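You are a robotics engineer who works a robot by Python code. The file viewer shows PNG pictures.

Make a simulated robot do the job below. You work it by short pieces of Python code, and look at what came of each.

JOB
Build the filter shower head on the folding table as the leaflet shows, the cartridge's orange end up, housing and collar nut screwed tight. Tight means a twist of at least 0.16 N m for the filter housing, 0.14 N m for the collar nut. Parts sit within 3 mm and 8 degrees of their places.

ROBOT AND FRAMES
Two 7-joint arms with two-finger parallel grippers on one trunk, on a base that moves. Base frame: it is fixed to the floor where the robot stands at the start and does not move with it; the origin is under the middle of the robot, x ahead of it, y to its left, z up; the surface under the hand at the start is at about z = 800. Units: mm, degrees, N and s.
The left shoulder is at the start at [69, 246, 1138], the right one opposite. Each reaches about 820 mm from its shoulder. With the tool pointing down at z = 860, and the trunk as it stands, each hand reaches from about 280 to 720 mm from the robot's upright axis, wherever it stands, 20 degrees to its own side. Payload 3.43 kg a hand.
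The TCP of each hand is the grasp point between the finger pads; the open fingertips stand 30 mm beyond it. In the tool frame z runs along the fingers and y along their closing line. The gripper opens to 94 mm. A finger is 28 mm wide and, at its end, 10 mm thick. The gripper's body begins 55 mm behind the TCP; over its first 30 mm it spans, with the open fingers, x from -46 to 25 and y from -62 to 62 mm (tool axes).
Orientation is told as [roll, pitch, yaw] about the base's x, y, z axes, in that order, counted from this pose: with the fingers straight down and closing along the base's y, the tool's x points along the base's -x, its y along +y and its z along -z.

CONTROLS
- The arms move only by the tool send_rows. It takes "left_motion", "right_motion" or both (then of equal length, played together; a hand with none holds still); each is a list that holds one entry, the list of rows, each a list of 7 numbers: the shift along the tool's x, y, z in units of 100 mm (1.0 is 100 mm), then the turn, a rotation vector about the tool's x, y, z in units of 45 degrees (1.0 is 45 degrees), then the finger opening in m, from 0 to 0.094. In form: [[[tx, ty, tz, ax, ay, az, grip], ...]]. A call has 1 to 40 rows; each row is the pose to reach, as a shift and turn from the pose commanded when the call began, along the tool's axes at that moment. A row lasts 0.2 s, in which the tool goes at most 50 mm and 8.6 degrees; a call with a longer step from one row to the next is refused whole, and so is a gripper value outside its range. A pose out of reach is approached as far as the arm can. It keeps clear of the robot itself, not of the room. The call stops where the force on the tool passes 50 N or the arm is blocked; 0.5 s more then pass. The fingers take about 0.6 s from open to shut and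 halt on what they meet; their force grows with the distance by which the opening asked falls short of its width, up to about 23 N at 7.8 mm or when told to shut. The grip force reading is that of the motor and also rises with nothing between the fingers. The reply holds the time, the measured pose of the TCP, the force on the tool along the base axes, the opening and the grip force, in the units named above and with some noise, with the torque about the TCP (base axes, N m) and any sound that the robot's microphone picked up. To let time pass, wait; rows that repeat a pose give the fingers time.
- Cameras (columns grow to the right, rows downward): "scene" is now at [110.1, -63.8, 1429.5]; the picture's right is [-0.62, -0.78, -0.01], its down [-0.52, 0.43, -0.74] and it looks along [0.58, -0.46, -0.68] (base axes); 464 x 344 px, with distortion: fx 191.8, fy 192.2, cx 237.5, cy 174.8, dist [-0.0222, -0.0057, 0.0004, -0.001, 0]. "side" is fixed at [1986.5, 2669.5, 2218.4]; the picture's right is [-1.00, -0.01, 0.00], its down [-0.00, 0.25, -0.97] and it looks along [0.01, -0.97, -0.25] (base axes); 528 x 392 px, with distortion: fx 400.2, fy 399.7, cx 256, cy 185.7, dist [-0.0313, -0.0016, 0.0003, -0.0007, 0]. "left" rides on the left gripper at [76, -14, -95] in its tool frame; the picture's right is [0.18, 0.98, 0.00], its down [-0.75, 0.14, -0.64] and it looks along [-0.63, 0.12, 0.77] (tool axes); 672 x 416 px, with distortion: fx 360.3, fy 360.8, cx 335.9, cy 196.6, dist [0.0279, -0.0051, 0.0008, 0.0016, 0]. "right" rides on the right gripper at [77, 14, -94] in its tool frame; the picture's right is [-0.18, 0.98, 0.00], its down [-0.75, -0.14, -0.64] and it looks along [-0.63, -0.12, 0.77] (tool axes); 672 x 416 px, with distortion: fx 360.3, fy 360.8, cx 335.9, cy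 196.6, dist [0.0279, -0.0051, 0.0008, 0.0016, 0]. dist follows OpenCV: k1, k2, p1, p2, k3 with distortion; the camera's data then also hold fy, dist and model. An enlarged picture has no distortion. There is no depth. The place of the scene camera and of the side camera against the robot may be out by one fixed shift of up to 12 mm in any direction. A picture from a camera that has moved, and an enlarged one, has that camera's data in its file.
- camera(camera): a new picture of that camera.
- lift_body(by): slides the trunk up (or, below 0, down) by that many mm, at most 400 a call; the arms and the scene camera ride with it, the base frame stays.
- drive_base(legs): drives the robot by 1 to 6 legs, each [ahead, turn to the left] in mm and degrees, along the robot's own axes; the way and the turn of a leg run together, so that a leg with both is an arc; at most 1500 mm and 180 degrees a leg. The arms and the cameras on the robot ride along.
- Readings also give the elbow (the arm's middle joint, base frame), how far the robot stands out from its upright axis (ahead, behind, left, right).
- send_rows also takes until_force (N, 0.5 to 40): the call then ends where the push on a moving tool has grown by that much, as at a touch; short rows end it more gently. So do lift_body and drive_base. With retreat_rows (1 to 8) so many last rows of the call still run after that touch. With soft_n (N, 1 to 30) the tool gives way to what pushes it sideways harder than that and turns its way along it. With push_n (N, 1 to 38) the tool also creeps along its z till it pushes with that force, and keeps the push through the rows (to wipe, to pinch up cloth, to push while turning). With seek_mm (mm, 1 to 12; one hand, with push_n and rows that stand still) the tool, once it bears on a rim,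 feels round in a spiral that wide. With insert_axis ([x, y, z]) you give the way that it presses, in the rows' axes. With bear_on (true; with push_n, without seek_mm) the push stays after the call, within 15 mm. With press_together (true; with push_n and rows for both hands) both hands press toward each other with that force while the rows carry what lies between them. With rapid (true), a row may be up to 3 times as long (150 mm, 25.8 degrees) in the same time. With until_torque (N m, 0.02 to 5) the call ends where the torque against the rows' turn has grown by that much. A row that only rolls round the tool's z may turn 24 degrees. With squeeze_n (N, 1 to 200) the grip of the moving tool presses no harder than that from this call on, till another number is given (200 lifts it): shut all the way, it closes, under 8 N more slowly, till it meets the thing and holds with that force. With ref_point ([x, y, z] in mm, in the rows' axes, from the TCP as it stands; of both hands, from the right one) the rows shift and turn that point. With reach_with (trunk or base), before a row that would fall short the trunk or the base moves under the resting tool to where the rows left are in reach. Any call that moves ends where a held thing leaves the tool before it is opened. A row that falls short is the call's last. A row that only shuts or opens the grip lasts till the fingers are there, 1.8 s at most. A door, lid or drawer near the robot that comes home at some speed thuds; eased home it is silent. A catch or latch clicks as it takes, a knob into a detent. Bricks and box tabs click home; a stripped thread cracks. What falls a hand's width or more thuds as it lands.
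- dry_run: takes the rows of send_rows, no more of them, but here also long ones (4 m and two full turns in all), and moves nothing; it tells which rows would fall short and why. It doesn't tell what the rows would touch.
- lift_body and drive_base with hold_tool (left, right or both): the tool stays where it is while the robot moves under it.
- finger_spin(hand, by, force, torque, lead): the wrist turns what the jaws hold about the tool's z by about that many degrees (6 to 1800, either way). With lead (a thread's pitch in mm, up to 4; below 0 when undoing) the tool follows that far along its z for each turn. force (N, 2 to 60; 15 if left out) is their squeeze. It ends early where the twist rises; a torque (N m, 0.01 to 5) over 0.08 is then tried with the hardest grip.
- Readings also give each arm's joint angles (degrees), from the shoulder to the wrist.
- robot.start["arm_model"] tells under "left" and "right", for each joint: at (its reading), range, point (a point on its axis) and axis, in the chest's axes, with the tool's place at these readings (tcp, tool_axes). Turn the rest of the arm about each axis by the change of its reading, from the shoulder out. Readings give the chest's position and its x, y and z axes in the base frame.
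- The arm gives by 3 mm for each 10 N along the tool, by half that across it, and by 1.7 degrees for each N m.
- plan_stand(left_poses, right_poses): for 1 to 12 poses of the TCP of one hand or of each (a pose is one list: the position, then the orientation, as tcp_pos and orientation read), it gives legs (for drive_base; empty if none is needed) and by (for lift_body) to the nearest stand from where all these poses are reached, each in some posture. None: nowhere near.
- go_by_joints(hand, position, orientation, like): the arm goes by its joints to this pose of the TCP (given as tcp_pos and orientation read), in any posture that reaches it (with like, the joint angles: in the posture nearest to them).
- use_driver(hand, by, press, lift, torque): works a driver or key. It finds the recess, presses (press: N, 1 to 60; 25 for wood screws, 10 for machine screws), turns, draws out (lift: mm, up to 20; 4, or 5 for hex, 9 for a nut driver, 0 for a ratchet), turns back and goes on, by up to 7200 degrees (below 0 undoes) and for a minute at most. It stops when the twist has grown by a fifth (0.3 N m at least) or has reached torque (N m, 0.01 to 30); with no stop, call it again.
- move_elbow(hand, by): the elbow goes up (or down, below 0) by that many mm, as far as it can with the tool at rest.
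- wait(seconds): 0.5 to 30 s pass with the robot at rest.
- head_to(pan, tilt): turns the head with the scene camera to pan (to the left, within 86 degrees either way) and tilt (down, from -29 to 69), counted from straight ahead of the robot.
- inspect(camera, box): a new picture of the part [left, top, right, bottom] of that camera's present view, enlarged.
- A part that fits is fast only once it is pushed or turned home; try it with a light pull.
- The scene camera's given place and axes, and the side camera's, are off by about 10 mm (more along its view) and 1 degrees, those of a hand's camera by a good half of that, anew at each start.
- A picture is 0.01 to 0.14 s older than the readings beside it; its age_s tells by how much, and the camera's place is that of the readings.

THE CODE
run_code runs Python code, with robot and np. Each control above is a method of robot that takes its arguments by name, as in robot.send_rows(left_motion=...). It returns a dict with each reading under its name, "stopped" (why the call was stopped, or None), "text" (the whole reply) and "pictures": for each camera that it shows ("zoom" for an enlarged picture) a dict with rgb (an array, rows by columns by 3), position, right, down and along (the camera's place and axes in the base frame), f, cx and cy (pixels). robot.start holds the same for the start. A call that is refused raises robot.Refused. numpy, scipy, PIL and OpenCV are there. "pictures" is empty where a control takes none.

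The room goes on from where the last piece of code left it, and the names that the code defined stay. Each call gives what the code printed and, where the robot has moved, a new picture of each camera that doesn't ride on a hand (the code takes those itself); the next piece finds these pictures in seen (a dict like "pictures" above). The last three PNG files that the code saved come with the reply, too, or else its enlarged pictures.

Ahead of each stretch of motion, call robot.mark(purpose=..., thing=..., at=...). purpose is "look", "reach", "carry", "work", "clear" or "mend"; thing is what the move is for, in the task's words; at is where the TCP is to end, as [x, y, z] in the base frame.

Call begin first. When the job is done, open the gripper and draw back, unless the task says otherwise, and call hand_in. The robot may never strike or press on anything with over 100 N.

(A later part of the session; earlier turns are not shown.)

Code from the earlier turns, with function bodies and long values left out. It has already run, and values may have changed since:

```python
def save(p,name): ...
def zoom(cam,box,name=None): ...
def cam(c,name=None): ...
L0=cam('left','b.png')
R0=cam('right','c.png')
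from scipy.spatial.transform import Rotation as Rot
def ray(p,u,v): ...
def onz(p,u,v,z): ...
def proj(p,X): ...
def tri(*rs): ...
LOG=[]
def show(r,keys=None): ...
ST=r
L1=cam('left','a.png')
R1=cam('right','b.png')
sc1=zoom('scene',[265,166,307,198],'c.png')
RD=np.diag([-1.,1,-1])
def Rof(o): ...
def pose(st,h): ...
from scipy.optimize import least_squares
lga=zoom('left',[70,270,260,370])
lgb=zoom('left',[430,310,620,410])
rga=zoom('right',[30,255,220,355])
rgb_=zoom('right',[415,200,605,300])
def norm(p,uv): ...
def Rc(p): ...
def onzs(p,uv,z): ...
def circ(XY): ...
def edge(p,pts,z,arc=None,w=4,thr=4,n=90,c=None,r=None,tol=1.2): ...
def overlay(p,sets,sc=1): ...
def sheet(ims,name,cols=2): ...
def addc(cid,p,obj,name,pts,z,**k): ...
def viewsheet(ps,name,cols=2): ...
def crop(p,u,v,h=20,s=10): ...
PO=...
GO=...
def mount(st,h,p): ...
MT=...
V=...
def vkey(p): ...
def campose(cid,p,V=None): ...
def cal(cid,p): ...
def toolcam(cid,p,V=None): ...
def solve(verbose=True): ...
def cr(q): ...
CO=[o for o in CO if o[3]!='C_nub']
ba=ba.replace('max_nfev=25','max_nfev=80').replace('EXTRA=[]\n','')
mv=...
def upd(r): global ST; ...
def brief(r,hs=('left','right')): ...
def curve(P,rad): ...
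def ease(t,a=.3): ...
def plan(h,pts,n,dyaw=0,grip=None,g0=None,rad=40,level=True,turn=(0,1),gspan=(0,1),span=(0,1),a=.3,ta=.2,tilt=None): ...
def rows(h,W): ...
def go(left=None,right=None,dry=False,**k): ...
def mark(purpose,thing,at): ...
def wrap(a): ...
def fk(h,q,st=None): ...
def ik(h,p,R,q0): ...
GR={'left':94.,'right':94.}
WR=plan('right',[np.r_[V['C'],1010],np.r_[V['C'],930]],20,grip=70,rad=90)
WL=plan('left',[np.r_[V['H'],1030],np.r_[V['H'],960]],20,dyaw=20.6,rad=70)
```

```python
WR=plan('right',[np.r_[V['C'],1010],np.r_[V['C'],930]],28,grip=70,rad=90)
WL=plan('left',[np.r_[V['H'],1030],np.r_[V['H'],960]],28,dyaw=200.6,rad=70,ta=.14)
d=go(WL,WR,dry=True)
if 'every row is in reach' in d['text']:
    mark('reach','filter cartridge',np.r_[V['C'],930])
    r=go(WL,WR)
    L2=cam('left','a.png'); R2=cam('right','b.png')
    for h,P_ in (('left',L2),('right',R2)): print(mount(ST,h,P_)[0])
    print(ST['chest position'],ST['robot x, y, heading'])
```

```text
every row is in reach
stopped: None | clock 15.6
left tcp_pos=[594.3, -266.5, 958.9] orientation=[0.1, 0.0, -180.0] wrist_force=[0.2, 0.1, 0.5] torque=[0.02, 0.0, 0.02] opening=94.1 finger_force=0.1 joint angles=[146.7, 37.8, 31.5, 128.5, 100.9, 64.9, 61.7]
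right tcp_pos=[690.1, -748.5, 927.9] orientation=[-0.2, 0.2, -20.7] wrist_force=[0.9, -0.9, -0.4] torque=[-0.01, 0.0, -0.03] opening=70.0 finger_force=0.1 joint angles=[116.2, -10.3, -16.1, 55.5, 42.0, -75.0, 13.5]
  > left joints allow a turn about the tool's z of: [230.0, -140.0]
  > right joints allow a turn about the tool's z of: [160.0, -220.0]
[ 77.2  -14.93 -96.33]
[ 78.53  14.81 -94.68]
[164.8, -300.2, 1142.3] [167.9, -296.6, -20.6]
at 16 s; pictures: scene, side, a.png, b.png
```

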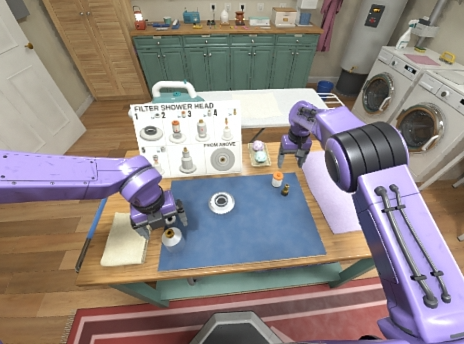

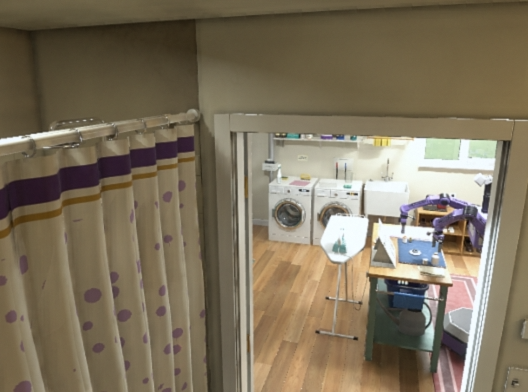

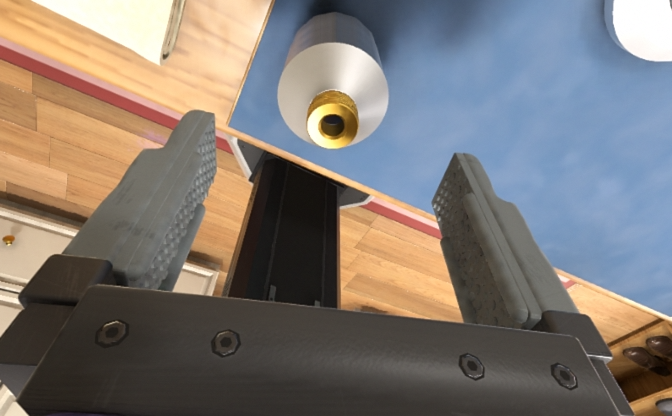

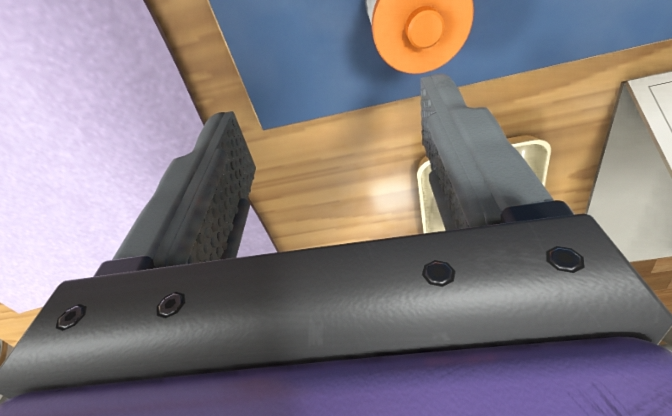

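```python
sc2=zoom('scene',[259,166,301,198]); rc2=zoom('right',[350,0,495,90]); sf2=zoom('scene',[201,188,241,218]); sh2=zoom('scene',[148,210,198,252]); 
sdd=zoom('side',[395,218,435,248])
lh2=zoom('left',[205,0,465,161])
sheet([sc2['rgb'],sf2['rgb'],sh2['rgb'],sdd['rgb']],'a.png'); sheet([rc2['rgb'],lh2['rgb']],'b.png')
print(onz(cal('R',R2),425,28,874.3),onz(cal('R',R2),263,129,809.7),V['M3'])
```

```text
[ 682.48 -700.39  874.3 ] [ 708.34 -813.49  809.7 ] [ 710.43 -814.31]
at 16 s; pictures: a.png, b.png
```

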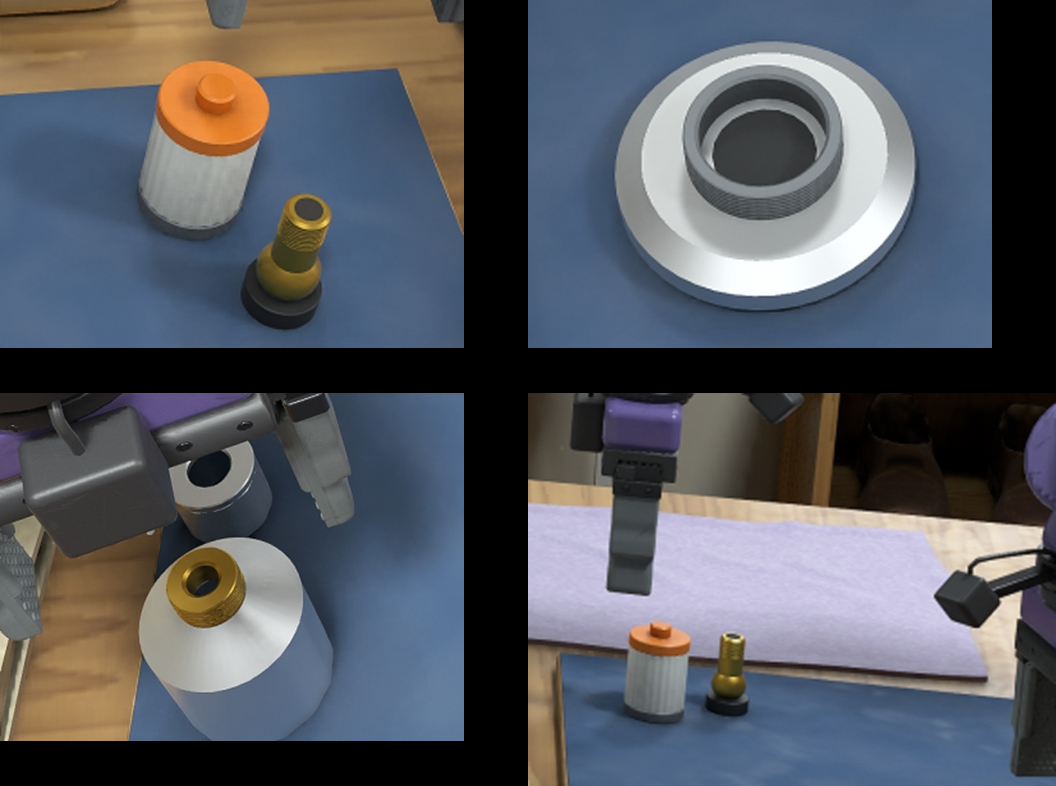

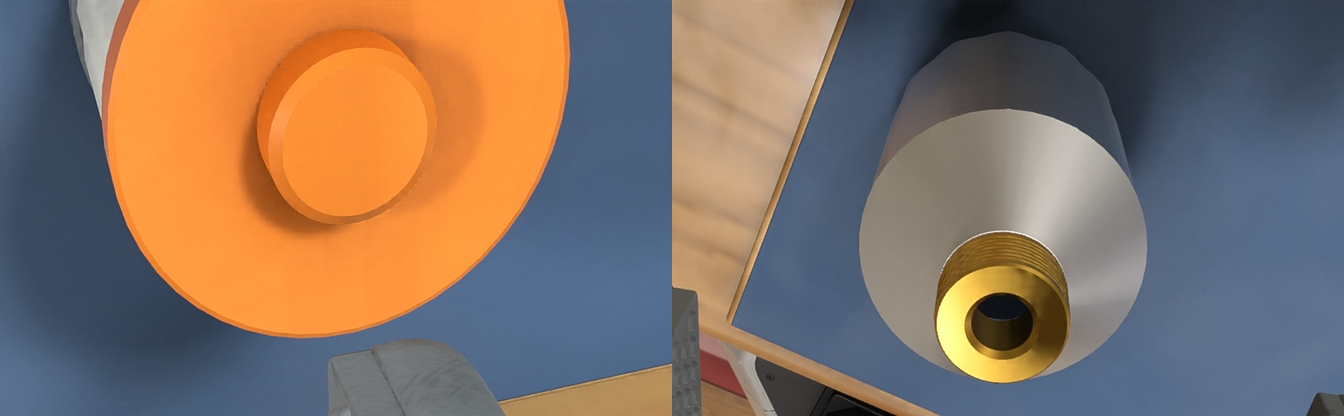

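```python
def camtcp(cid,p,useV=False):
    R=Rc(p)@MT[cid][1].T; o=np.array(p['position'])
    if useV and vkey(p) in V:
        e=V[vkey(p)]; o=o+e[:3]; R=Rot.from_rotvec(np.radians(e[3:])).as_matrix()@R
    return o-R@MT[cid][0],R
def oriof(R): return Rot.from_matrix(R@RD.T).as_euler('xyz',degrees=True)
for c,p in(('L',L0),('L',L1),('L',L2),('R',R0),('R',R1),('R',R2)):
    t,R=camtcp(c,p); print(c,t,oriof(R))
V['C2']=np.array([682.5,-700.4])
addc('R',rc2,'C2','C_top',[(108,130),(300,338),(570,45)],867,arc=(180,130))
addc('S',sc2,'C2','C_top',[(157,100),(210,61),(269,105),(215,143)],867)
addc('L',lh2,'H','H_sh',[(188,245),(332,109),(475,245)],870,arc=(0,140))
addc('L',lh2,'H','H_top',[(263,324),(331,265),(399,322),(331,383)],898)
addc('L',lh2,'H','H_bot',[(235,85),(333,31),(430,82)],810,arc=(0,60),tol=4)
PO.append(('L',lh2,'M2',(59,323),2)); PO.append(('R',R2,'M3',(263,129),1))
viewsheet([rc2,lh2,sc2],'a.png'); solve()
```

```text
L [ 461.37  -45.29 1055.51] [-0.09 -0.1  -0.03]
L [ 581.12 -507.27 1054.23] [ -0.01  -0.1  -20.57]
L [ 595.47 -265.62  959.96] [   0.03   -0.04 -179.88]
R [ 402.51 -422.88 1091.96] [ 0.15 -0.07 -0.02]
R [ 395.26 -839.41 1091.94] [  0.15  -0.13 -20.58]
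R [ 689.26 -747.25  928.54] [ -0.15   0.22 -20.56]
R C2 C_top 70 [ 674.03 -698.58] 19.71
S C2 C_top 90 [ 658.97 -680.19] 18.77
L H H_sh 90 [ 585.92 -266.05] 30.33
L H H_top 89 [ 585.19 -266.08] 12.34
L H H_bot 90 [ 585.68 -266.26] 29.99
dL [ 1.45 -6.51 -2.98  0.24 -0.17 -0.03] +- [0.22 0.69 1.05 0.1  0.08 0.06]
dR [ 1.25  7.6   2.65 -0.14  0.48  0.07] +- [0.26 0.69 1.04 0.12 0.1  0.06]
dS [ -3.4   -6.   -18.08   0.73   0.33  -0.8 ] +- [5.09 5.36 5.9  0.13 0.14 0.13]
dD [-7.74  3.15  5.93  0.23 -0.04  0.63] +- [9.37 8.24 8.09 0.14 0.15 0.26]
shift [ 4.06 -0.15  4.63] +- [5.03 4.75 5.98]
zm [810.49] +- [1.31]
tip [13.61 47.18 29.59] +- [0.16 0.26 0.97]
scr [ 23.89 -62.9   21.45  39.14] +- [0.61 1.13 0.25 0.46]
F [ 682.72 -458.05] +- [0.58 0.47]
H [ 594.68 -265.56] +- [0.48 0.51]
N [ 672.81 -268.37] +- [0.56 0.53]
B [ 631.25 -707.57] +- [0.81 0.98]
C [ 689.74 -747.62] +- [0.88 0.97]
M1 [ 371.01 -706.38] +- [0.83 1.06]
M2 [ 532.49 -196.27] +- [0.63 0.67]
M3 [ 709.08 -813.62] +- [0.91 0.87]
M4 [ 870.56 -303.35] +- [1.27 0.96]
F_rim [ 48.98 822.24] +- [0.11 1.34]
F_plat [ 39.92 828.33] +- [0.1  1.34]
F_top [ 25.46 841.83] +- [0.07 1.32]
F_hole [ 16.85 828.6 ] +- [0.13 1.36]
H_sh [ 29.87 870.39] +- [0.08 1.24]
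H_top [ 12.28 899.22] +- [0.05 1.22]
H_bot [ 29.36 810.74] +- [0.2  1.31]
N_top [ 18.49 844.62] +- [0.06 1.28]
N_bot [ 18.22 810.5 ] +- [0.28 1.33]
B_dot [  5.09 863.76] +- [0.06 1.6 ]
C_top [ 19.97 868.21] +- [0.09 1.44]
C_nub [  6.3  875.08] +- [0.1  1.56]
C_bot [ 19.69 810.46] +- [0.63 1.34]
v((325.1), (-408.9), (1185.9)) [ 1.1  -0.04 -0.01  0.01 -0.03  0.02] +- [0.79 0.88 0.77 0.1  0.11 0.11]
v((504.9), (-493.6), (1149.4)) [-0.36  0.41  0.03 -0.01  0.02  0.  ] +- [0.53 0.51 0.45 0.06 0.06 0.06]
v((298.2), (-356.0), (1418.8)) [ 0.11  0.13  0.05 -0.03 -0.03 -0.04] +- [1.2  1.24 1.19 0.11 0.11 0.11]
v((110.1), (-63.8), (1429.5)) [0.08 0.3  0.06 0.04 0.01 0.08] +- [1.25 1.29 1.22 0.11 0.11 0.11]
v((385.2), (-59.1), (1150.7)) [-0.92 -0.88  0.34  0.09  0.22 -0.05] +- [1.   1.   0.87 0.11 0.11 0.12]
v((327.6), (-799.1), (1185.8)) [-0.16  0.02 -0.16  0.    0.03  0.  ] +- [0.58 0.56 0.58 0.07 0.07 0.07]
v((1986.5), (2669.5), (2218.4)) [ 0.03 -0.02 -0.02 -0.   -0.   -0.  ] +- [0.6  0.6  0.6  0.07 0.07 0.07]
C2 [ 683.2  -700.37] +- [0.79 0.6 ]
v((622.3), (-706.7), (1022.8)) [ 0.4  -0.08  0.09 -0.01 -0.02  0.01] +- [0.58 0.54 0.54 0.07 0.07 0.07]
v((298.3), (-355.8), (1418.3)) [-0.18 -0.34  0.2  -0.03  0.01 -0.03] +- [1.35 1.36 1.41 0.13 0.12 0.14]
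v((671.5), (-251.4), (1055.2)) [ 0.07 -0.2  -0.05 -0.02  0.05  0.02] +- [0.57 0.5  0.46 0.06 0.07 0.07]
rms circ [0.18 0.17 0.27 0.18 0.15 0.15 0.18 0.2  0.2  0.22 0.35 0.24 0.66 0.31
 0.61 0.28 0.17 0.73 0.28 0.49 0.21 0.16 0.15 0.38 0.27 0.45 0.18 0.2
 0.31 0.21 0.11 0.22 0.22 0.63 0.26]
pts [0.41 0.72 0.24 0.36 0.15 0.69 0.18 0.52 0.23 0.98 0.77 0.72 0.41 0.93
 1.11 0.24 0.56 0.72 0.48 0.31 0.29 0.28 0.94 0.83]
grip [0.25 0.15 0.45 0.86 0.38 0.48 0.51 0.82 0.2  0.15 0.21 0.26 0.28 0.22
 0.33 0.33]
at 16 s; pictures: a.png
```

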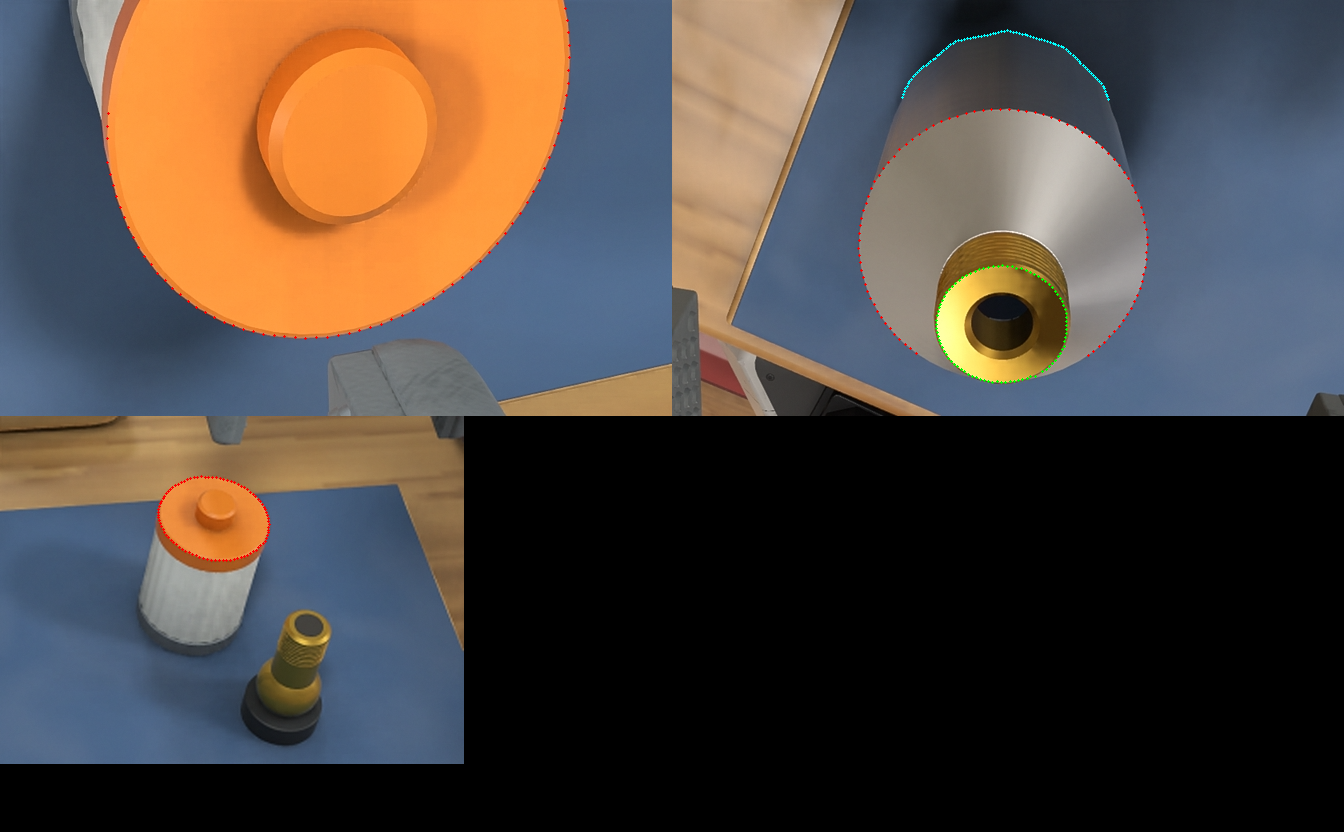

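```python
CID={'left':'L','right':'R'}
def sync(h,name=None):
    global ST
    p=cam(h,name); t,R=camtcp(CID[h],p); ST=dict(ST); ST[h+'_tcp_pos']=t; ST[h+'_orientation']=oriof(R); print('sync',h,t,oriof(R)); return p
sync('right')
tg=np.r_[V['C2'],862]
mark('reach','filter cartridge',tg)
r=go(None,plan('right',[np.r_[V['C2'],922],tg],10,dyaw=20.6,grip=66,rad=22,turn=(0,.65),gspan=(0,.1)))
R3=sync('right','a.png')
```

```text
sync right [ 689.26 -747.25  928.54] [ -0.15   0.22 -20.56]
stopped: None | clock 18.1
right tcp_pos=[685.2, -701.8, 862.6] orientation=[0.0, -0.2, -0.4] wrist_force=[0.8, -0.7, 0.6] torque=[0.01, -0.01, 0.0] opening=66.1 finger_force=0.2 joint angles=[113.6, -13.5, -11.0, 62.0, 36.4, -62.4, -7.3]
  > right joints allow a turn about the tool's z of: [130.0, -200.0]
sync right [ 684.56 -699.98  863.17] [ 0.19 -0.31 -0.22]
at 18 s; pictures: scene, side, a.png
```

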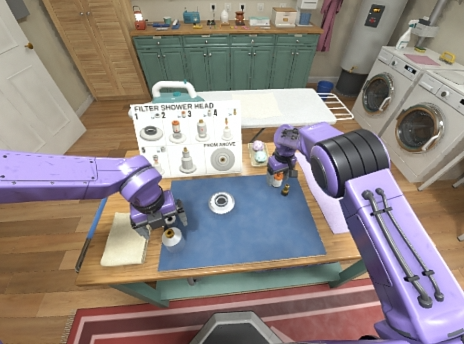

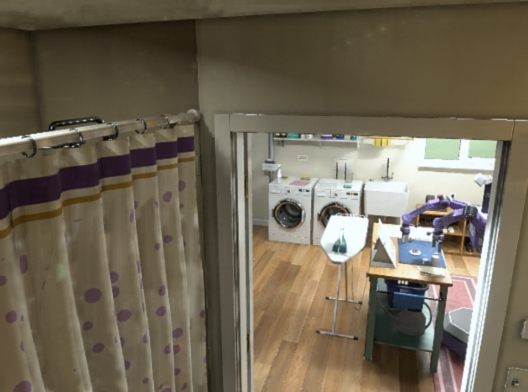

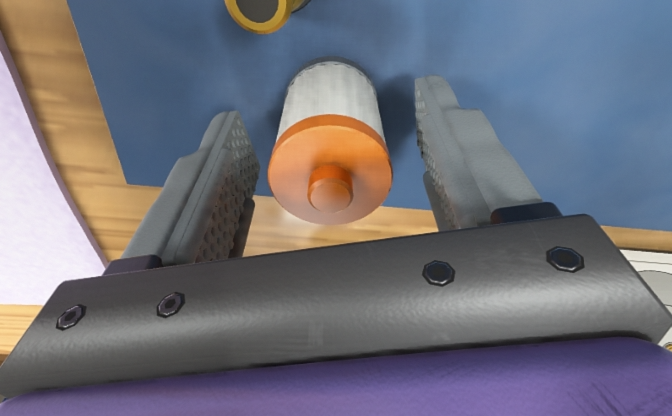

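```python
def meas(cid,p,c,name,dz=0,arc=None,w=6,add=None,tol=1.5,rz=None,thr=4):
    q=cal(cid,p); r_,z=V[name] if rz is None else rz; z=z+dz
    e,cc,rr=edge(q,None,z,arc=arc,w=w,c=np.array(c,float),r=r_,tol=tol,thr=thr)
    o=q['position']; X=o+(np.r_[cc,z]-o)*r_/rr
    print(name,len(e),'at z',round(z,1),cc,'r',round(rr,2),'(',round(r_,2),') by size:',X)
    if add: CO.append((cid,p,add,name,e))
    return e,cc,rr
rc3=zoom('right',[180,45,480,231])
e1=meas('R',rc3,V['C2'],'C_top',add='C2'); e2=meas('R',rc3,V['C2'],'C_bot',arc=(0,60),add='C2')
rb3=zoom('right',[205,0,317,69])
e3=meas('R',rb3,V['B'],'B_dot',w=12)
sheet([overlay(rc3,[e1[0],e2[0]]),overlay(rb3,[e3[0]])],'a.png')
```

```text
C_top 86 at z 868.2 [ 684.08 -699.93] r 19.95 ( 19.97 ) by size: [ 684.14 -699.94  868.14]
C_bot 68 at z 810.5 [ 686.5  -700.02] r 21.71 ( 19.69 ) by size: [ 679.8  -698.72  824.34]
B_dot 44 at z 863.8 [ 630.97 -707.19] r 5.08 ( 5.09 ) by size: [ 631.01 -707.24  863.56]
at 18 s; pictures: a.png
```

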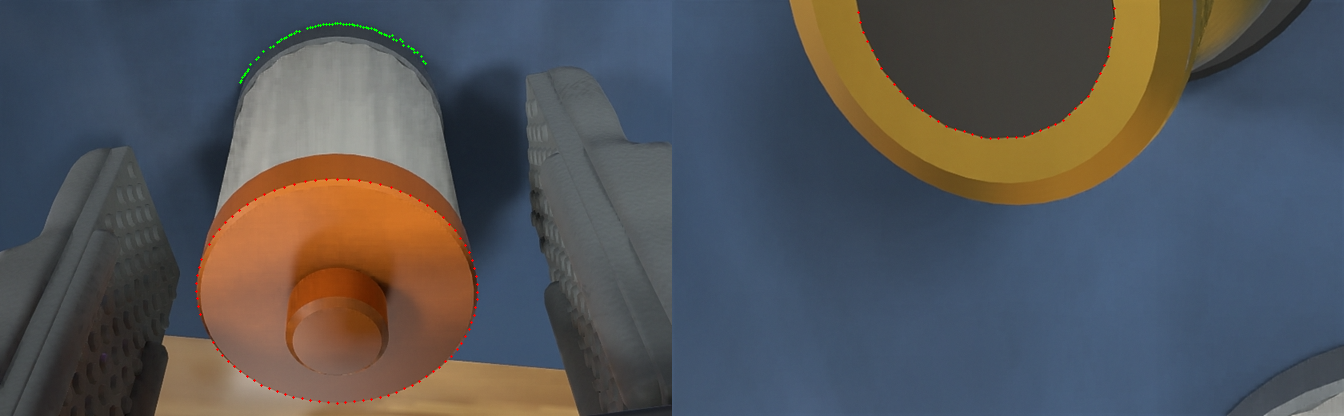

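```python
CO.pop()
def grip(h,g,n=1,**k):
    r=upd(robot.send_rows(**{h+'_motion':[[[0,0,0,0,0,0,g/1000]]*n]},**k)); GR[h]=g; brief(r,[h]); return r
r=grip('right',0,squeeze_n=16)
sync('right')
if 33<r['right_opening']<43:
    tg=np.r_[V['F'],906]
    W=plan('right',[np.r_[ST['right_tcp_pos'][:2],945],np.r_[V['F'],945],tg],16,rad=[55,30])
    d=go(None,W,dry=True)
    if 'every row is in reach' in d['text']:
        mark('carry','filter cartridge',tg); r=go(None,W)
R4=sync('right','a.png')
```

```text
stopped: None | clock 19.4
right tcp_pos=[685.4, -701.7, 862.5] orientation=[-0.1, -0.2, 0.1] wrist_force=[-0.3, 0.3, 0.0] torque=[-0.05, 0.04, 0.01] opening=39.0 finger_force=15.2 joint angles=[113.6, -13.5, -11.0, 61.9, 36.2, -62.4, -7.6]
  > left_mean force: [0.15, -0.03, 0.09]
  > right_mean force: [0.0, 0.0, 0.11]
  > right joints allow a turn about the tool's z of: [130.0, -200.0]
sync right [ 684.51 -700.71  863.43] [-0.06 -0.16  0.21]
every row is in reach
stopped: None | clock 23.2
right tcp_pos=[683.8, -458.4, 905.9] orientation=[0.2, -0.1, 0.2] wrist_force=[-0.2, -0.7, -0.5] torque=[-0.02, 0.02, -0.01] opening=38.7 finger_force=15.4 joint angles=[120.5, -14.3, 32.2, 68.8, -7.5, -64.9, 40.6]
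  > right joints allow a turn about the tool's z of: [40.0, -250.0]
sync right [ 683.59 -457.64  904.69] [ 0.38 -0.21  0.18]
at 23 s; pictures: scene, side, a.png
```

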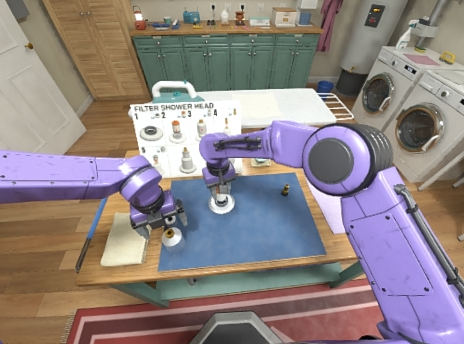

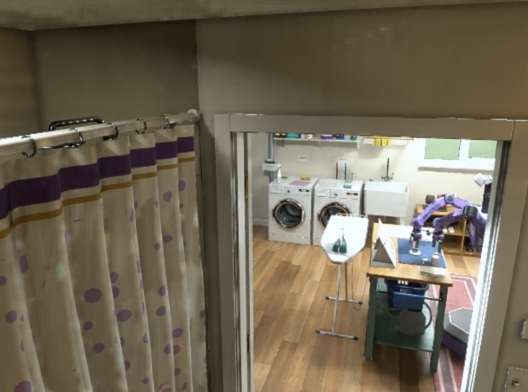

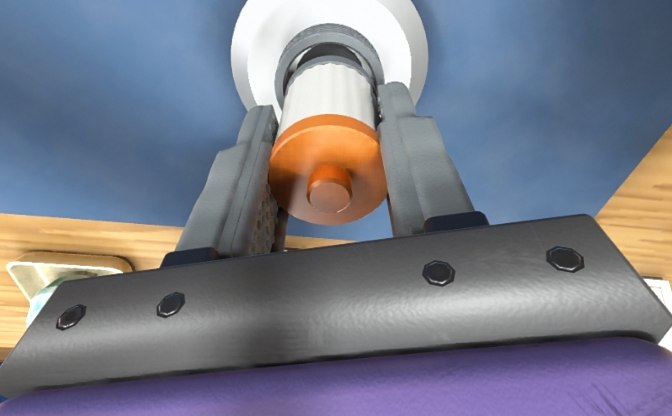

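```python
rc4=zoom('right',[150,0,520,229]); rf4=zoom('right',[220,0,440,136])
dz=ST['right_tcp_pos'][2]-863.3
e1=meas('R',rc4,ST['right_tcp_pos'][:2],'C_top',dz=dz)
e2=meas('R',rf4,V['F'],'F_top',arc=(0,90),w=4); e3=meas('R',rf4,V['F'],'F_rim',arc=(0,120)); e4=meas('R',rf4,V['F'],'F_plat',arc=(0,120))
e5=meas('R',rf4,e1[1],'C_bot',dz=dz,arc=(0,60),w=4)
sf4=zoom('scene',[199,183,245,218]); sd4=zoom('side',[402,234,428,258])
sheet([overlay(rc4,[e1[0]]),overlay(rf4,[e2[0],e3[0],e4[0],e5[0]]),sf4['rgb'],sd4['rgb']],'a.png')
```

```text
C_top 73 at z 909.6 [ 683.08 -457.89] r 19.95 ( 19.97 ) by size: [ 683.14 -457.9   909.53]
F_top 82 at z 841.8 [ 682.87 -457.81] r 25.49 ( 25.46 ) by size: [ 682.79 -457.79  842.03]
F_rim 49 at z 822.2 [ 682.8  -457.74] r 48.86 ( 48.98 ) by size: [ 682.96 -457.77  821.82]
F_plat 54 at z 828.3 [ 682.83 -457.76] r 39.86 ( 39.92 ) by size: [ 682.93 -457.77  828.07]
C_bot 88 at z 851.9 [ 683.82 -457.54] r 20.23 ( 19.69 ) by size: [ 681.96 -457.19  855.82]
at 23 s; pictures: a.png
```

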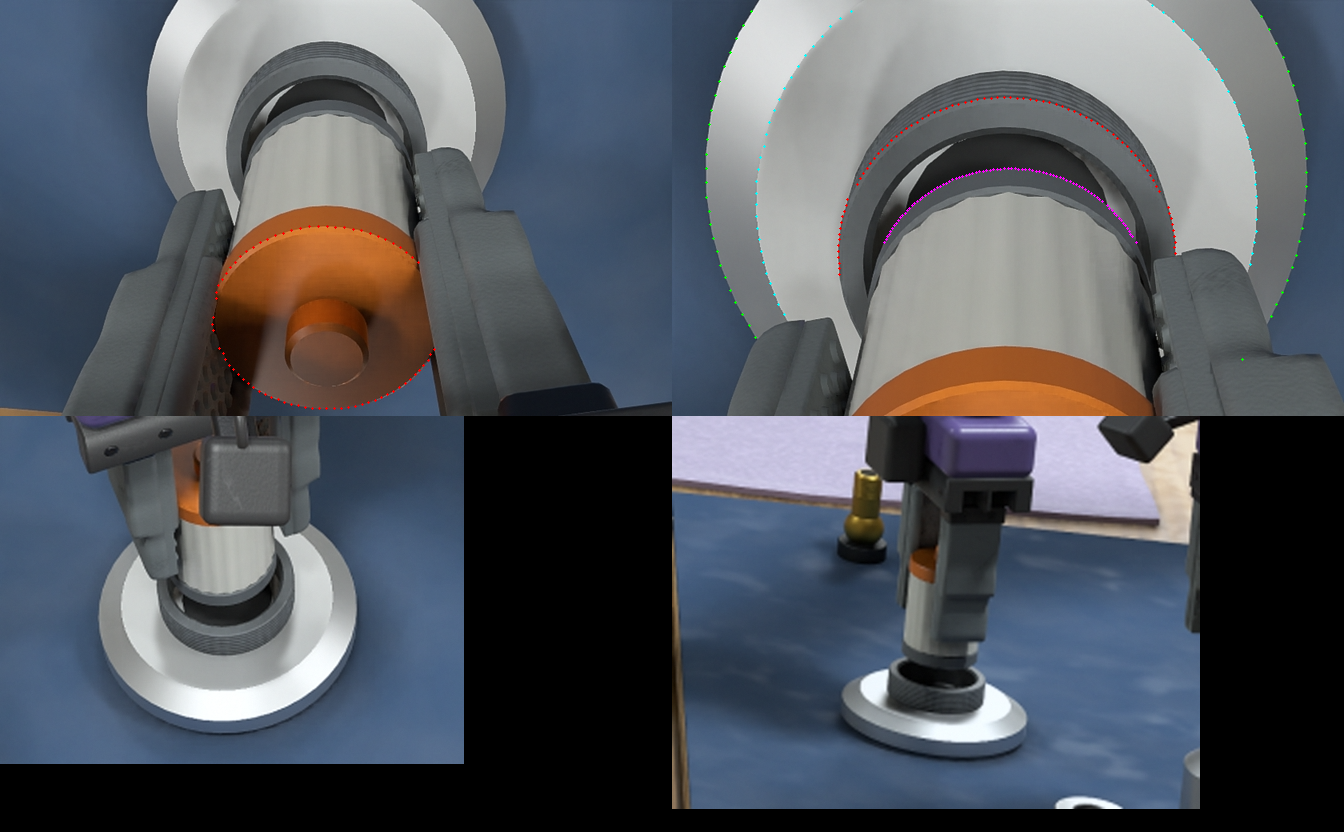

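```python
for e,nm in((e2,'F_top'),(e3,'F_rim'),(e4,'F_plat')): CO.append(('R',rf4,'F',nm,e[0]))
p=np.array(ST['right_tcp_pos']); tg=np.r_[p[:2]+[-.4,-.1],877.5]
mark('carry','filter cartridge',tg)
r=go(None,plan('right',[np.r_[tg[:2],898],tg],8,level=False,rad=3),until_force=6)
R5=sync('right','a.png')
```

```text
stopped: None | clock 25.2
right tcp_pos=[682.4, -458.9, 880.3] orientation=[-0.1, -0.4, 0.2] wrist_force=[-0.8, -0.5, 4.8] torque=[-0.1, 0.01, 0.02] opening=38.7 finger_force=15.3 joint angles=[116.3, -13.4, 33.5, 67.8, -13.1, -63.4, 42.5]
  > right joints allow a turn about the tool's z of: [50.0, -240.0]
sync right [ 682.95 -457.43  882.18] [ 0.06 -0.29  0.27]
at 25 s; pictures: scene, side, a.png
```

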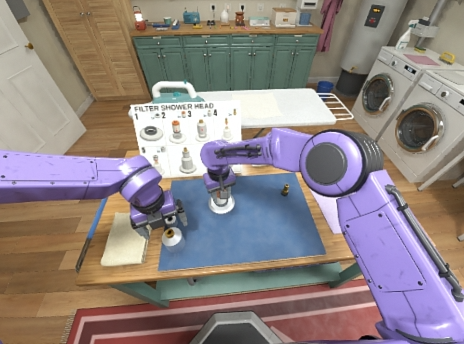

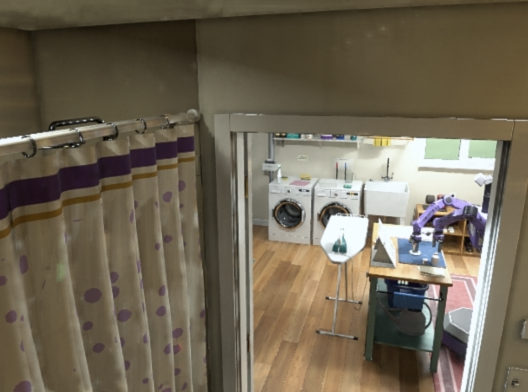

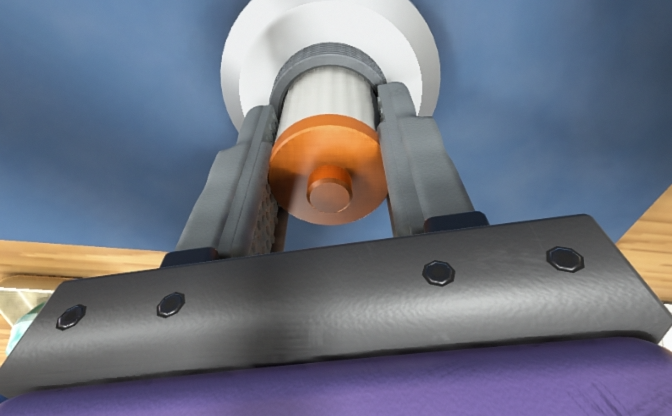

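```python
rc5=zoom('right',[150,0,520,229])
dz=ST['right_tcp_pos'][2]-863.3
e1=meas('R',rc5,ST['right_tcp_pos'][:2],'C_top',dz=dz)
e2=meas('R',rc5,V['F'],'F_top',arc=(0,80),w=4); e3=meas('R',rc5,V['F'],'F_rim',arc=(0,120)); e4=meas('R',rc5,V['F'],'F_plat',arc=(0,120))
sheet([overlay(rc5,[e1[0],e2[0],e3[0],e4[0]]),zoom('side',[402,234,428,258])['rgb']],'a.png')
```

```text
C_top 73 at z 887.1 [ 682.46 -457.64] r 19.99 ( 19.97 ) by size: [ 682.38 -457.62  887.2 ]
F_top 79 at z 841.8 [ 683.92 -457.77] r 25.91 ( 25.46 ) by size: [ 682.68 -457.53  844.22]
F_rim 52 at z 822.2 [ 683.6  -457.72] r 49.45 ( 48.98 ) by size: [ 682.92 -457.58  823.75]
F_plat 65 at z 828.3 [ 683.65 -457.7 ] r 40.34 ( 39.92 ) by size: [ 682.92 -457.55  829.87]
at 25 s; pictures: a.png
```

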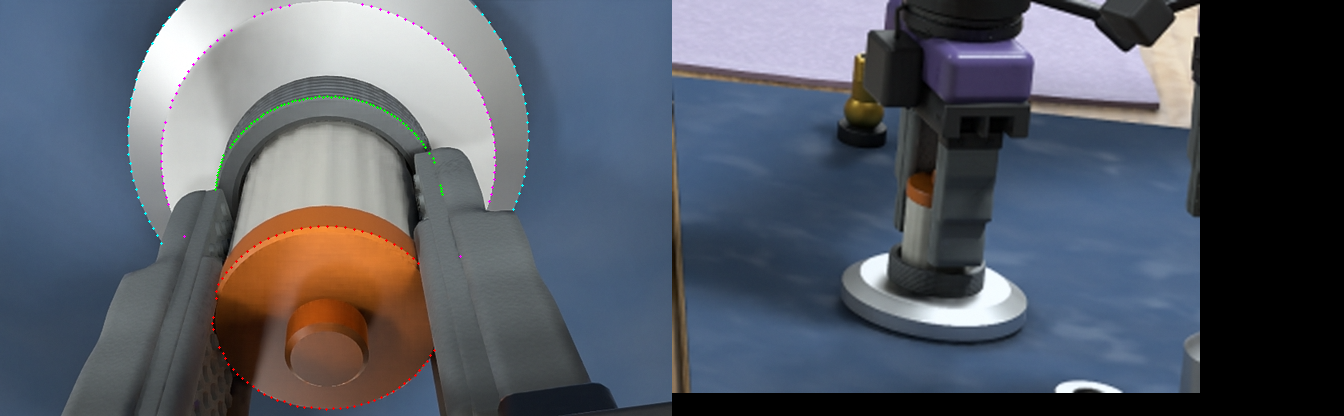

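```python
p=np.array(ST['right_tcp_pos'])
mark('clear','filter cartridge',np.r_[p[:2],950])
r=grip('right',56)
sync('right'); L3=sync('left')
lh3=zoom('left',[205,0,465,161]); e=meas('L',lh3,V['H'],'H_sh',arc=(0,140))
assert np.linalg.norm(e[1]-V['H'])<3 and len(e[0])>60
tgL=np.r_[e[1],858.5]
WR=plan('right',[np.r_[p[:2],960],np.r_[V['B'],960],np.r_[V['B'],912]],16,grip=40,gspan=(.4,.8),rad=[35,40])
WL=plan('left',[np.r_[e[1],930],tgL],16,grip=78,gspan=(.1,.5),rad=10,span=(.15,1))
d=go(WL,WR,dry=True)
if 'every row is in reach' in d['text']:
    mark('reach','filter housing',tgL); r=go(WL,WR)
L4=sync('left','a.png'); R6=sync('right','b.png')
```

```text
stopped: None | clock 26.6
right tcp_pos=[682.5, -458.7, 880.3] orientation=[-0.1, -0.4, 0.2] wrist_force=[-0.1, 0.4, -0.2] torque=[-0.02, 0.03, 0.03] opening=55.7 finger_force=0.1 joint angles=[116.5, -13.4, 33.5, 68.0, -13.1, -63.4, 42.6]
  > left_mean force: [-0.05, 0.03, 0.06]
  > right_mean force: [-0.19, -0.08, -0.01]
  > right joints allow a turn about the tool's z of: [50.0, -240.0]
sync right [ 683.07 -457.18  882.22] [ 0.01 -0.24  0.31]
sync left [ 595.76 -265.34  960.17] [   0.04   -0.04 -179.87]
H_sh 90 at z 870.4 [ 594.8  -265.29] r 29.88 ( 29.87 ) by size: [ 594.84 -265.28  870.47]
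every row is in reach
stopped: None | clock 30.2
left tcp_pos=[594.0, -266.2, 858.7] orientation=[-0.3, -0.1, -179.9] wrist_force=[0.0, -0.3, -0.3] torque=[0.0, -0.01, 0.03] opening=77.6 finger_force=0.1 joint angles=[130.9, 32.0, 28.2, 125.5, 90.2, 50.4, 75.8]
right tcp_pos=[630.8, -709.8, 907.4] orientation=[0.0, -0.1, -0.2] wrist_force=[0.0, -0.6, 0.1] torque=[-0.03, 0.01, 0.01] opening=41.7 finger_force=0.0 joint angles=[124.8, 17.9, 24.0, 81.9, -21.2, -62.4, 21.7]
  > left joints allow a turn about the tool's z of: [240.0, -130.0]
  > right joints allow a turn about the tool's z of: [190.0, -220.0]
sync left [ 594.71 -266.02  857.03] [  -0.45    0.05 -179.87]
sync right [ 631.18 -709.84  909.99] [ 0.04 -0.07 -0.16]
at 30 s; pictures: scene, side, a.png, b.png
```

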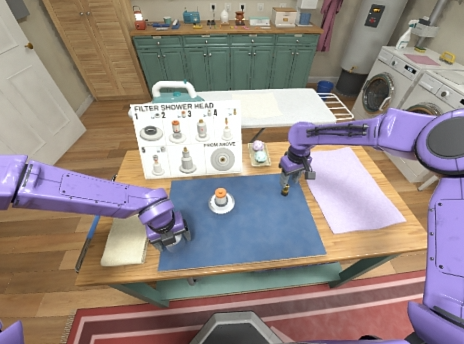

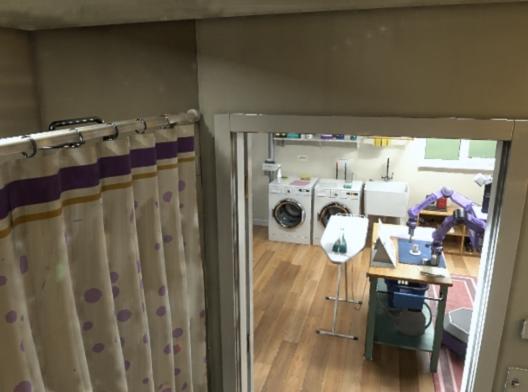

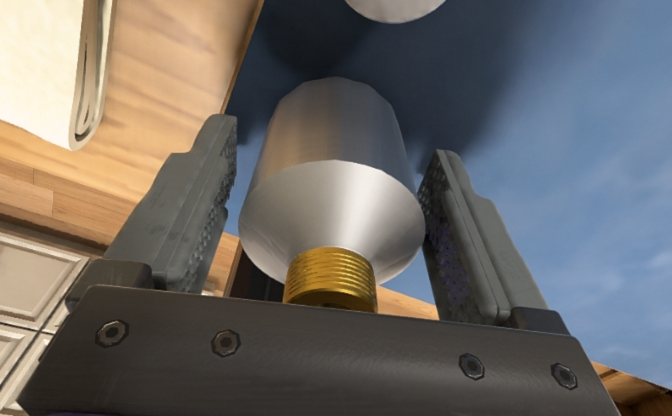

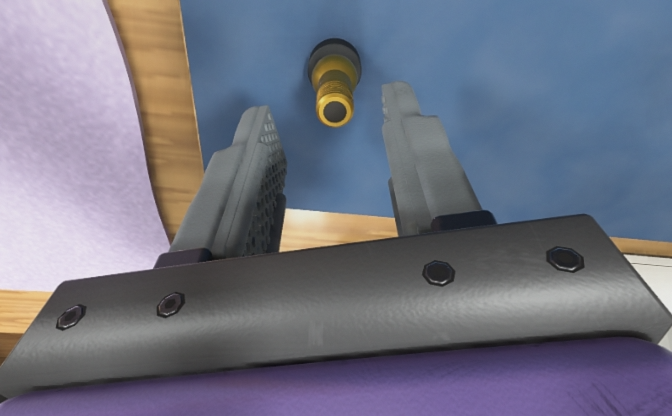

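```python
def intool(h,X):
    t,R=pose(ST,h); return R.T@(np.array(X)-t)
def meas(cid,p,c,name,dz=0,arc=None,w=6,add=None,tol=1.5,rz=None,thr=4):
    q=cal(cid,p); r_,z=V[name] if rz is None else rz; z=z+dz
    e,cc,rr=edge(q,None,z,arc=arc,w=w,c=np.array(c,float),r=r_,tol=tol,thr=thr)
    o=q['position']; X=o+(np.r_[cc,z]-o)*r_/rr
    print(name,len(e),'at z',round(z,1),cc,'r',round(rr,2),'(',round(r_,2),') by size:',X, ('tool',intool({'L':'left','R':'right'}[cid],X)) if cid in'LR' else '')
    if add: CO.append((cid,p,add,name,e))
    return e,cc,rr,X
lh4=zoom('left',[130,60,540,314])
e1=meas('L',lh4,V['H'],'H_sh',arc=(0,130),w=8,add='H'); e2=meas('L',lh4,V['H'],'H_bot',arc=(0,60),tol=4,add='H')
sf5=zoom('scene',[199,183,245,218]); e3=meas('S',sf5,V['F'],'F_rim',arc=(0,130)); e4=meas('S',sf5,V['F'],'C_top',dz=18)
rb6=zoom('right',[255,30,415,129]); e5=meas('R',rb6,V['B'],'B_dot',w=12,add='B')
sheet([overlay(lh4,[e1[0],e2[0]]),overlay(sf5,[e3[0],e4[0]]),overlay(rb6,[e5[0]])],'a.png')
```

```text
H_sh 78 at z 870.4 [ 595.35 -265.81] r 29.48 ( 29.87 ) by size: [ 594.25 -265.98  869.32] ('tool', array([ -0.45,  -0.14, -12.29]))
H_bot 90 at z 810.7 [ 594.66 -265.89] r 29.4 ( 29.36 ) by size: [ 594.76 -265.87  810.92] ('tool', array([ 0.01,  0.21, 46.11]))
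F_rim 90 at z 822.2 [ 681.87 -457.47] r 49.0 ( 48.98 ) by size: [ 681.65 -457.41  822.59] 
C_top 86 at z 886.2 [ 681.13 -457.14] r 19.97 ( 19.97 ) by size: [ 681.19 -457.16  886.12] 
B_dot 27 at z 863.8 [ 631.9  -707.86] r 5.64 ( 5.09 ) by size: [ 625.08 -706.68  877.61] ('tool', array([ 6.16,  3.12, 32.38]))
at 30 s; pictures: a.png
```

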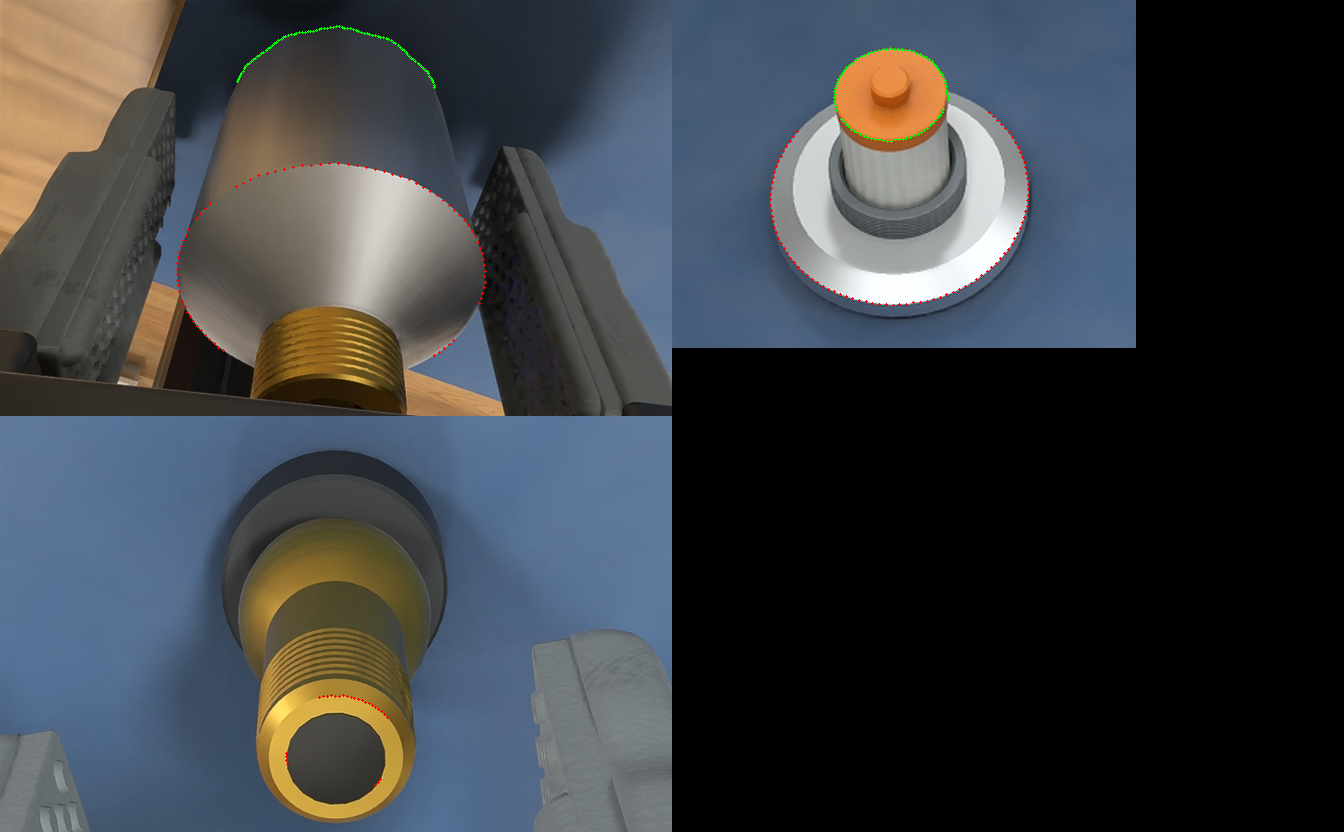

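```python
CO.pop()
r=grip('left',0,squeeze_n=200)
sync('left')
if 54<r['left_opening']<63:
    p=np.array(ST['left_tcp_pos']); tg=np.r_[V['F'],950]
    W=plan('left',[np.r_[p[:2],975],np.r_[V['F'],975],tg],17,dyaw=80,rad=[75,25],turn=(.15,1))
    d=go(W,None,dry=True)
    if 'every row is in reach' in d['text']:
        mark('carry','filter housing',tg); r=go(W,None)
L5=sync('left','a.png')
sf6=zoom('scene',[191,172,253,218],'b.png')
```

```text
stopped: None | clock 31.4
left tcp_pos=[593.6, -265.9, 858.5] orientation=[-0.3, -0.1, -179.9] wrist_force=[0.2, -0.2, -0.9] torque=[-0.01, -0.02, 0.03] opening=59.4 finger_force=22.8 joint angles=[130.9, 32.0, 28.2, 125.6, 90.2, 50.4, 75.8]
  > left_mean force: [-0.09, -0.01, 0.01]
  > right_mean force: [0.07, 0.03, 0.41]
  > left joints allow a turn about the tool's z of: [240.0, -130.0]
sync left [ 594.28 -265.83  856.96] [  -0.45    0.03 -179.87]
every row is in reach
stopped: None | clock 35.3
left tcp_pos=[682.0, -458.7, 951.8] orientation=[0.1, -0.2, -100.1] wrist_force=[0.5, 0.5, -1.3] torque=[0.02, 0.05, -0.01] opening=59.4 finger_force=22.8 joint angles=[124.4, 3.5, 41.6, 80.7, 119.2, 70.7, 128.7]
  > left joints allow a turn about the tool's z of: [300.0, -60.0]
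sync left [ 682.54 -457.96  951.33] [ -0.01  -0.18 -99.99]
at 35 s; pictures: scene, side, a.png, b.png
```

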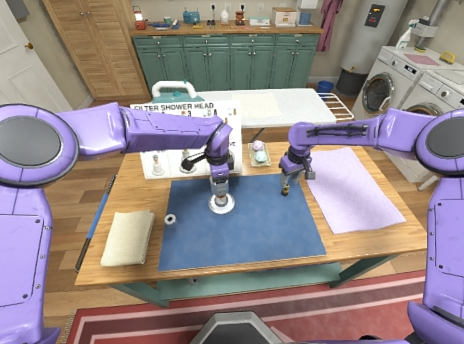

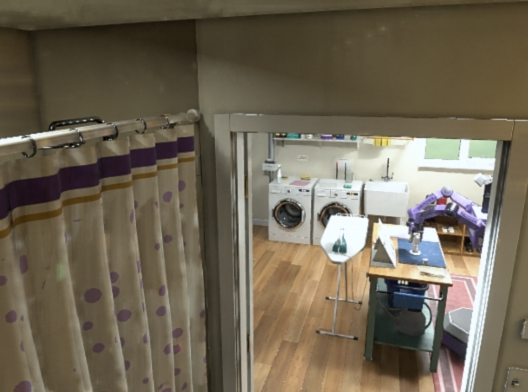

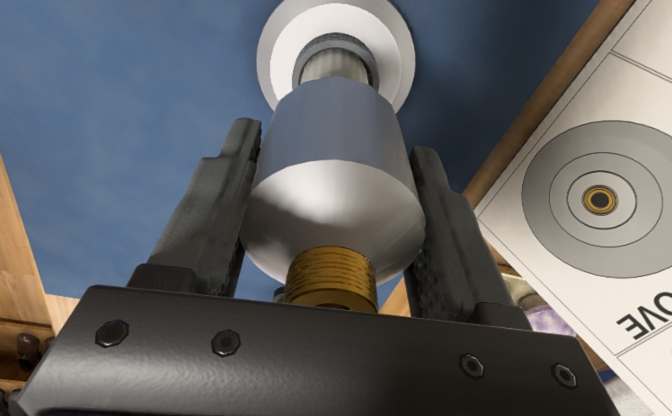

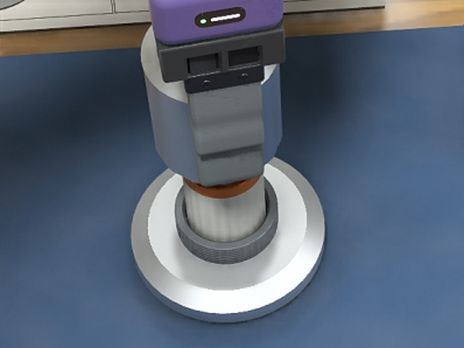

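```python
lh5=zoom('left',[130,60,540,314]); lf5=zoom('left',[230,0,440,130])
dz=ST['left_tcp_pos'][2]-858.1
e1=meas('L',lh5,ST['left_tcp_pos'][:2],'H_sh',dz=dz,arc=(0,130),w=8); e2=meas('L',lf5,ST['left_tcp_pos'][:2],'H_bot',dz=dz,arc=(0,60),tol=6)
e3=meas('L',lf5,V['F'],'F_rim',arc=(0,120),add='F'); e4=meas('L',lf5,V['F'],'F_plat',arc=(0,120),add='F'); e5=meas('L',lf5,V['F'],'F_top',arc=(0,90),w=3,add='F')
sheet([overlay(lh5,[e1[0]]),overlay(lf5,[e2[0],e3[0],e4[0],e5[0]]),zoom('side',[398,228,434,258])['rgb']],'a.png')
```

```text
H_sh 74 at z 963.6 [ 682.43 -458.17] r 29.91 ( 29.87 ) by size: [ 682.44 -458.06  963.73] ('tool', array([ -0.15,  -0.09, -12.39]))
H_bot 63 at z 904.0 [ 682.81 -458.75] r 29.7 ( 29.36 ) by size: [ 682.82 -457.78  905.57] ('tool', array([ 0.37,  0.25, 45.77]))
F_rim 64 at z 822.2 [ 683.3  -458.89] r 48.92 ( 48.98 ) by size: [ 683.3  -458.99  821.98] ('tool', array([ -0.48,   0.94, 129.36]))
F_plat 84 at z 828.3 [ 683.19 -458.66] r 39.72 ( 39.92 ) by size: [ 683.19 -459.09  827.23] ('tool', array([ -0.62,   0.85, 124.1 ]))
F_top 56 at z 841.8 [ 682.36 -459.66] r 26.63 ( 25.46 ) by size: [ 682.41 -455.87  850.74] ('tool', array([  2.35,  -0.48, 100.58]))
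at 35 s; pictures: a.png
```

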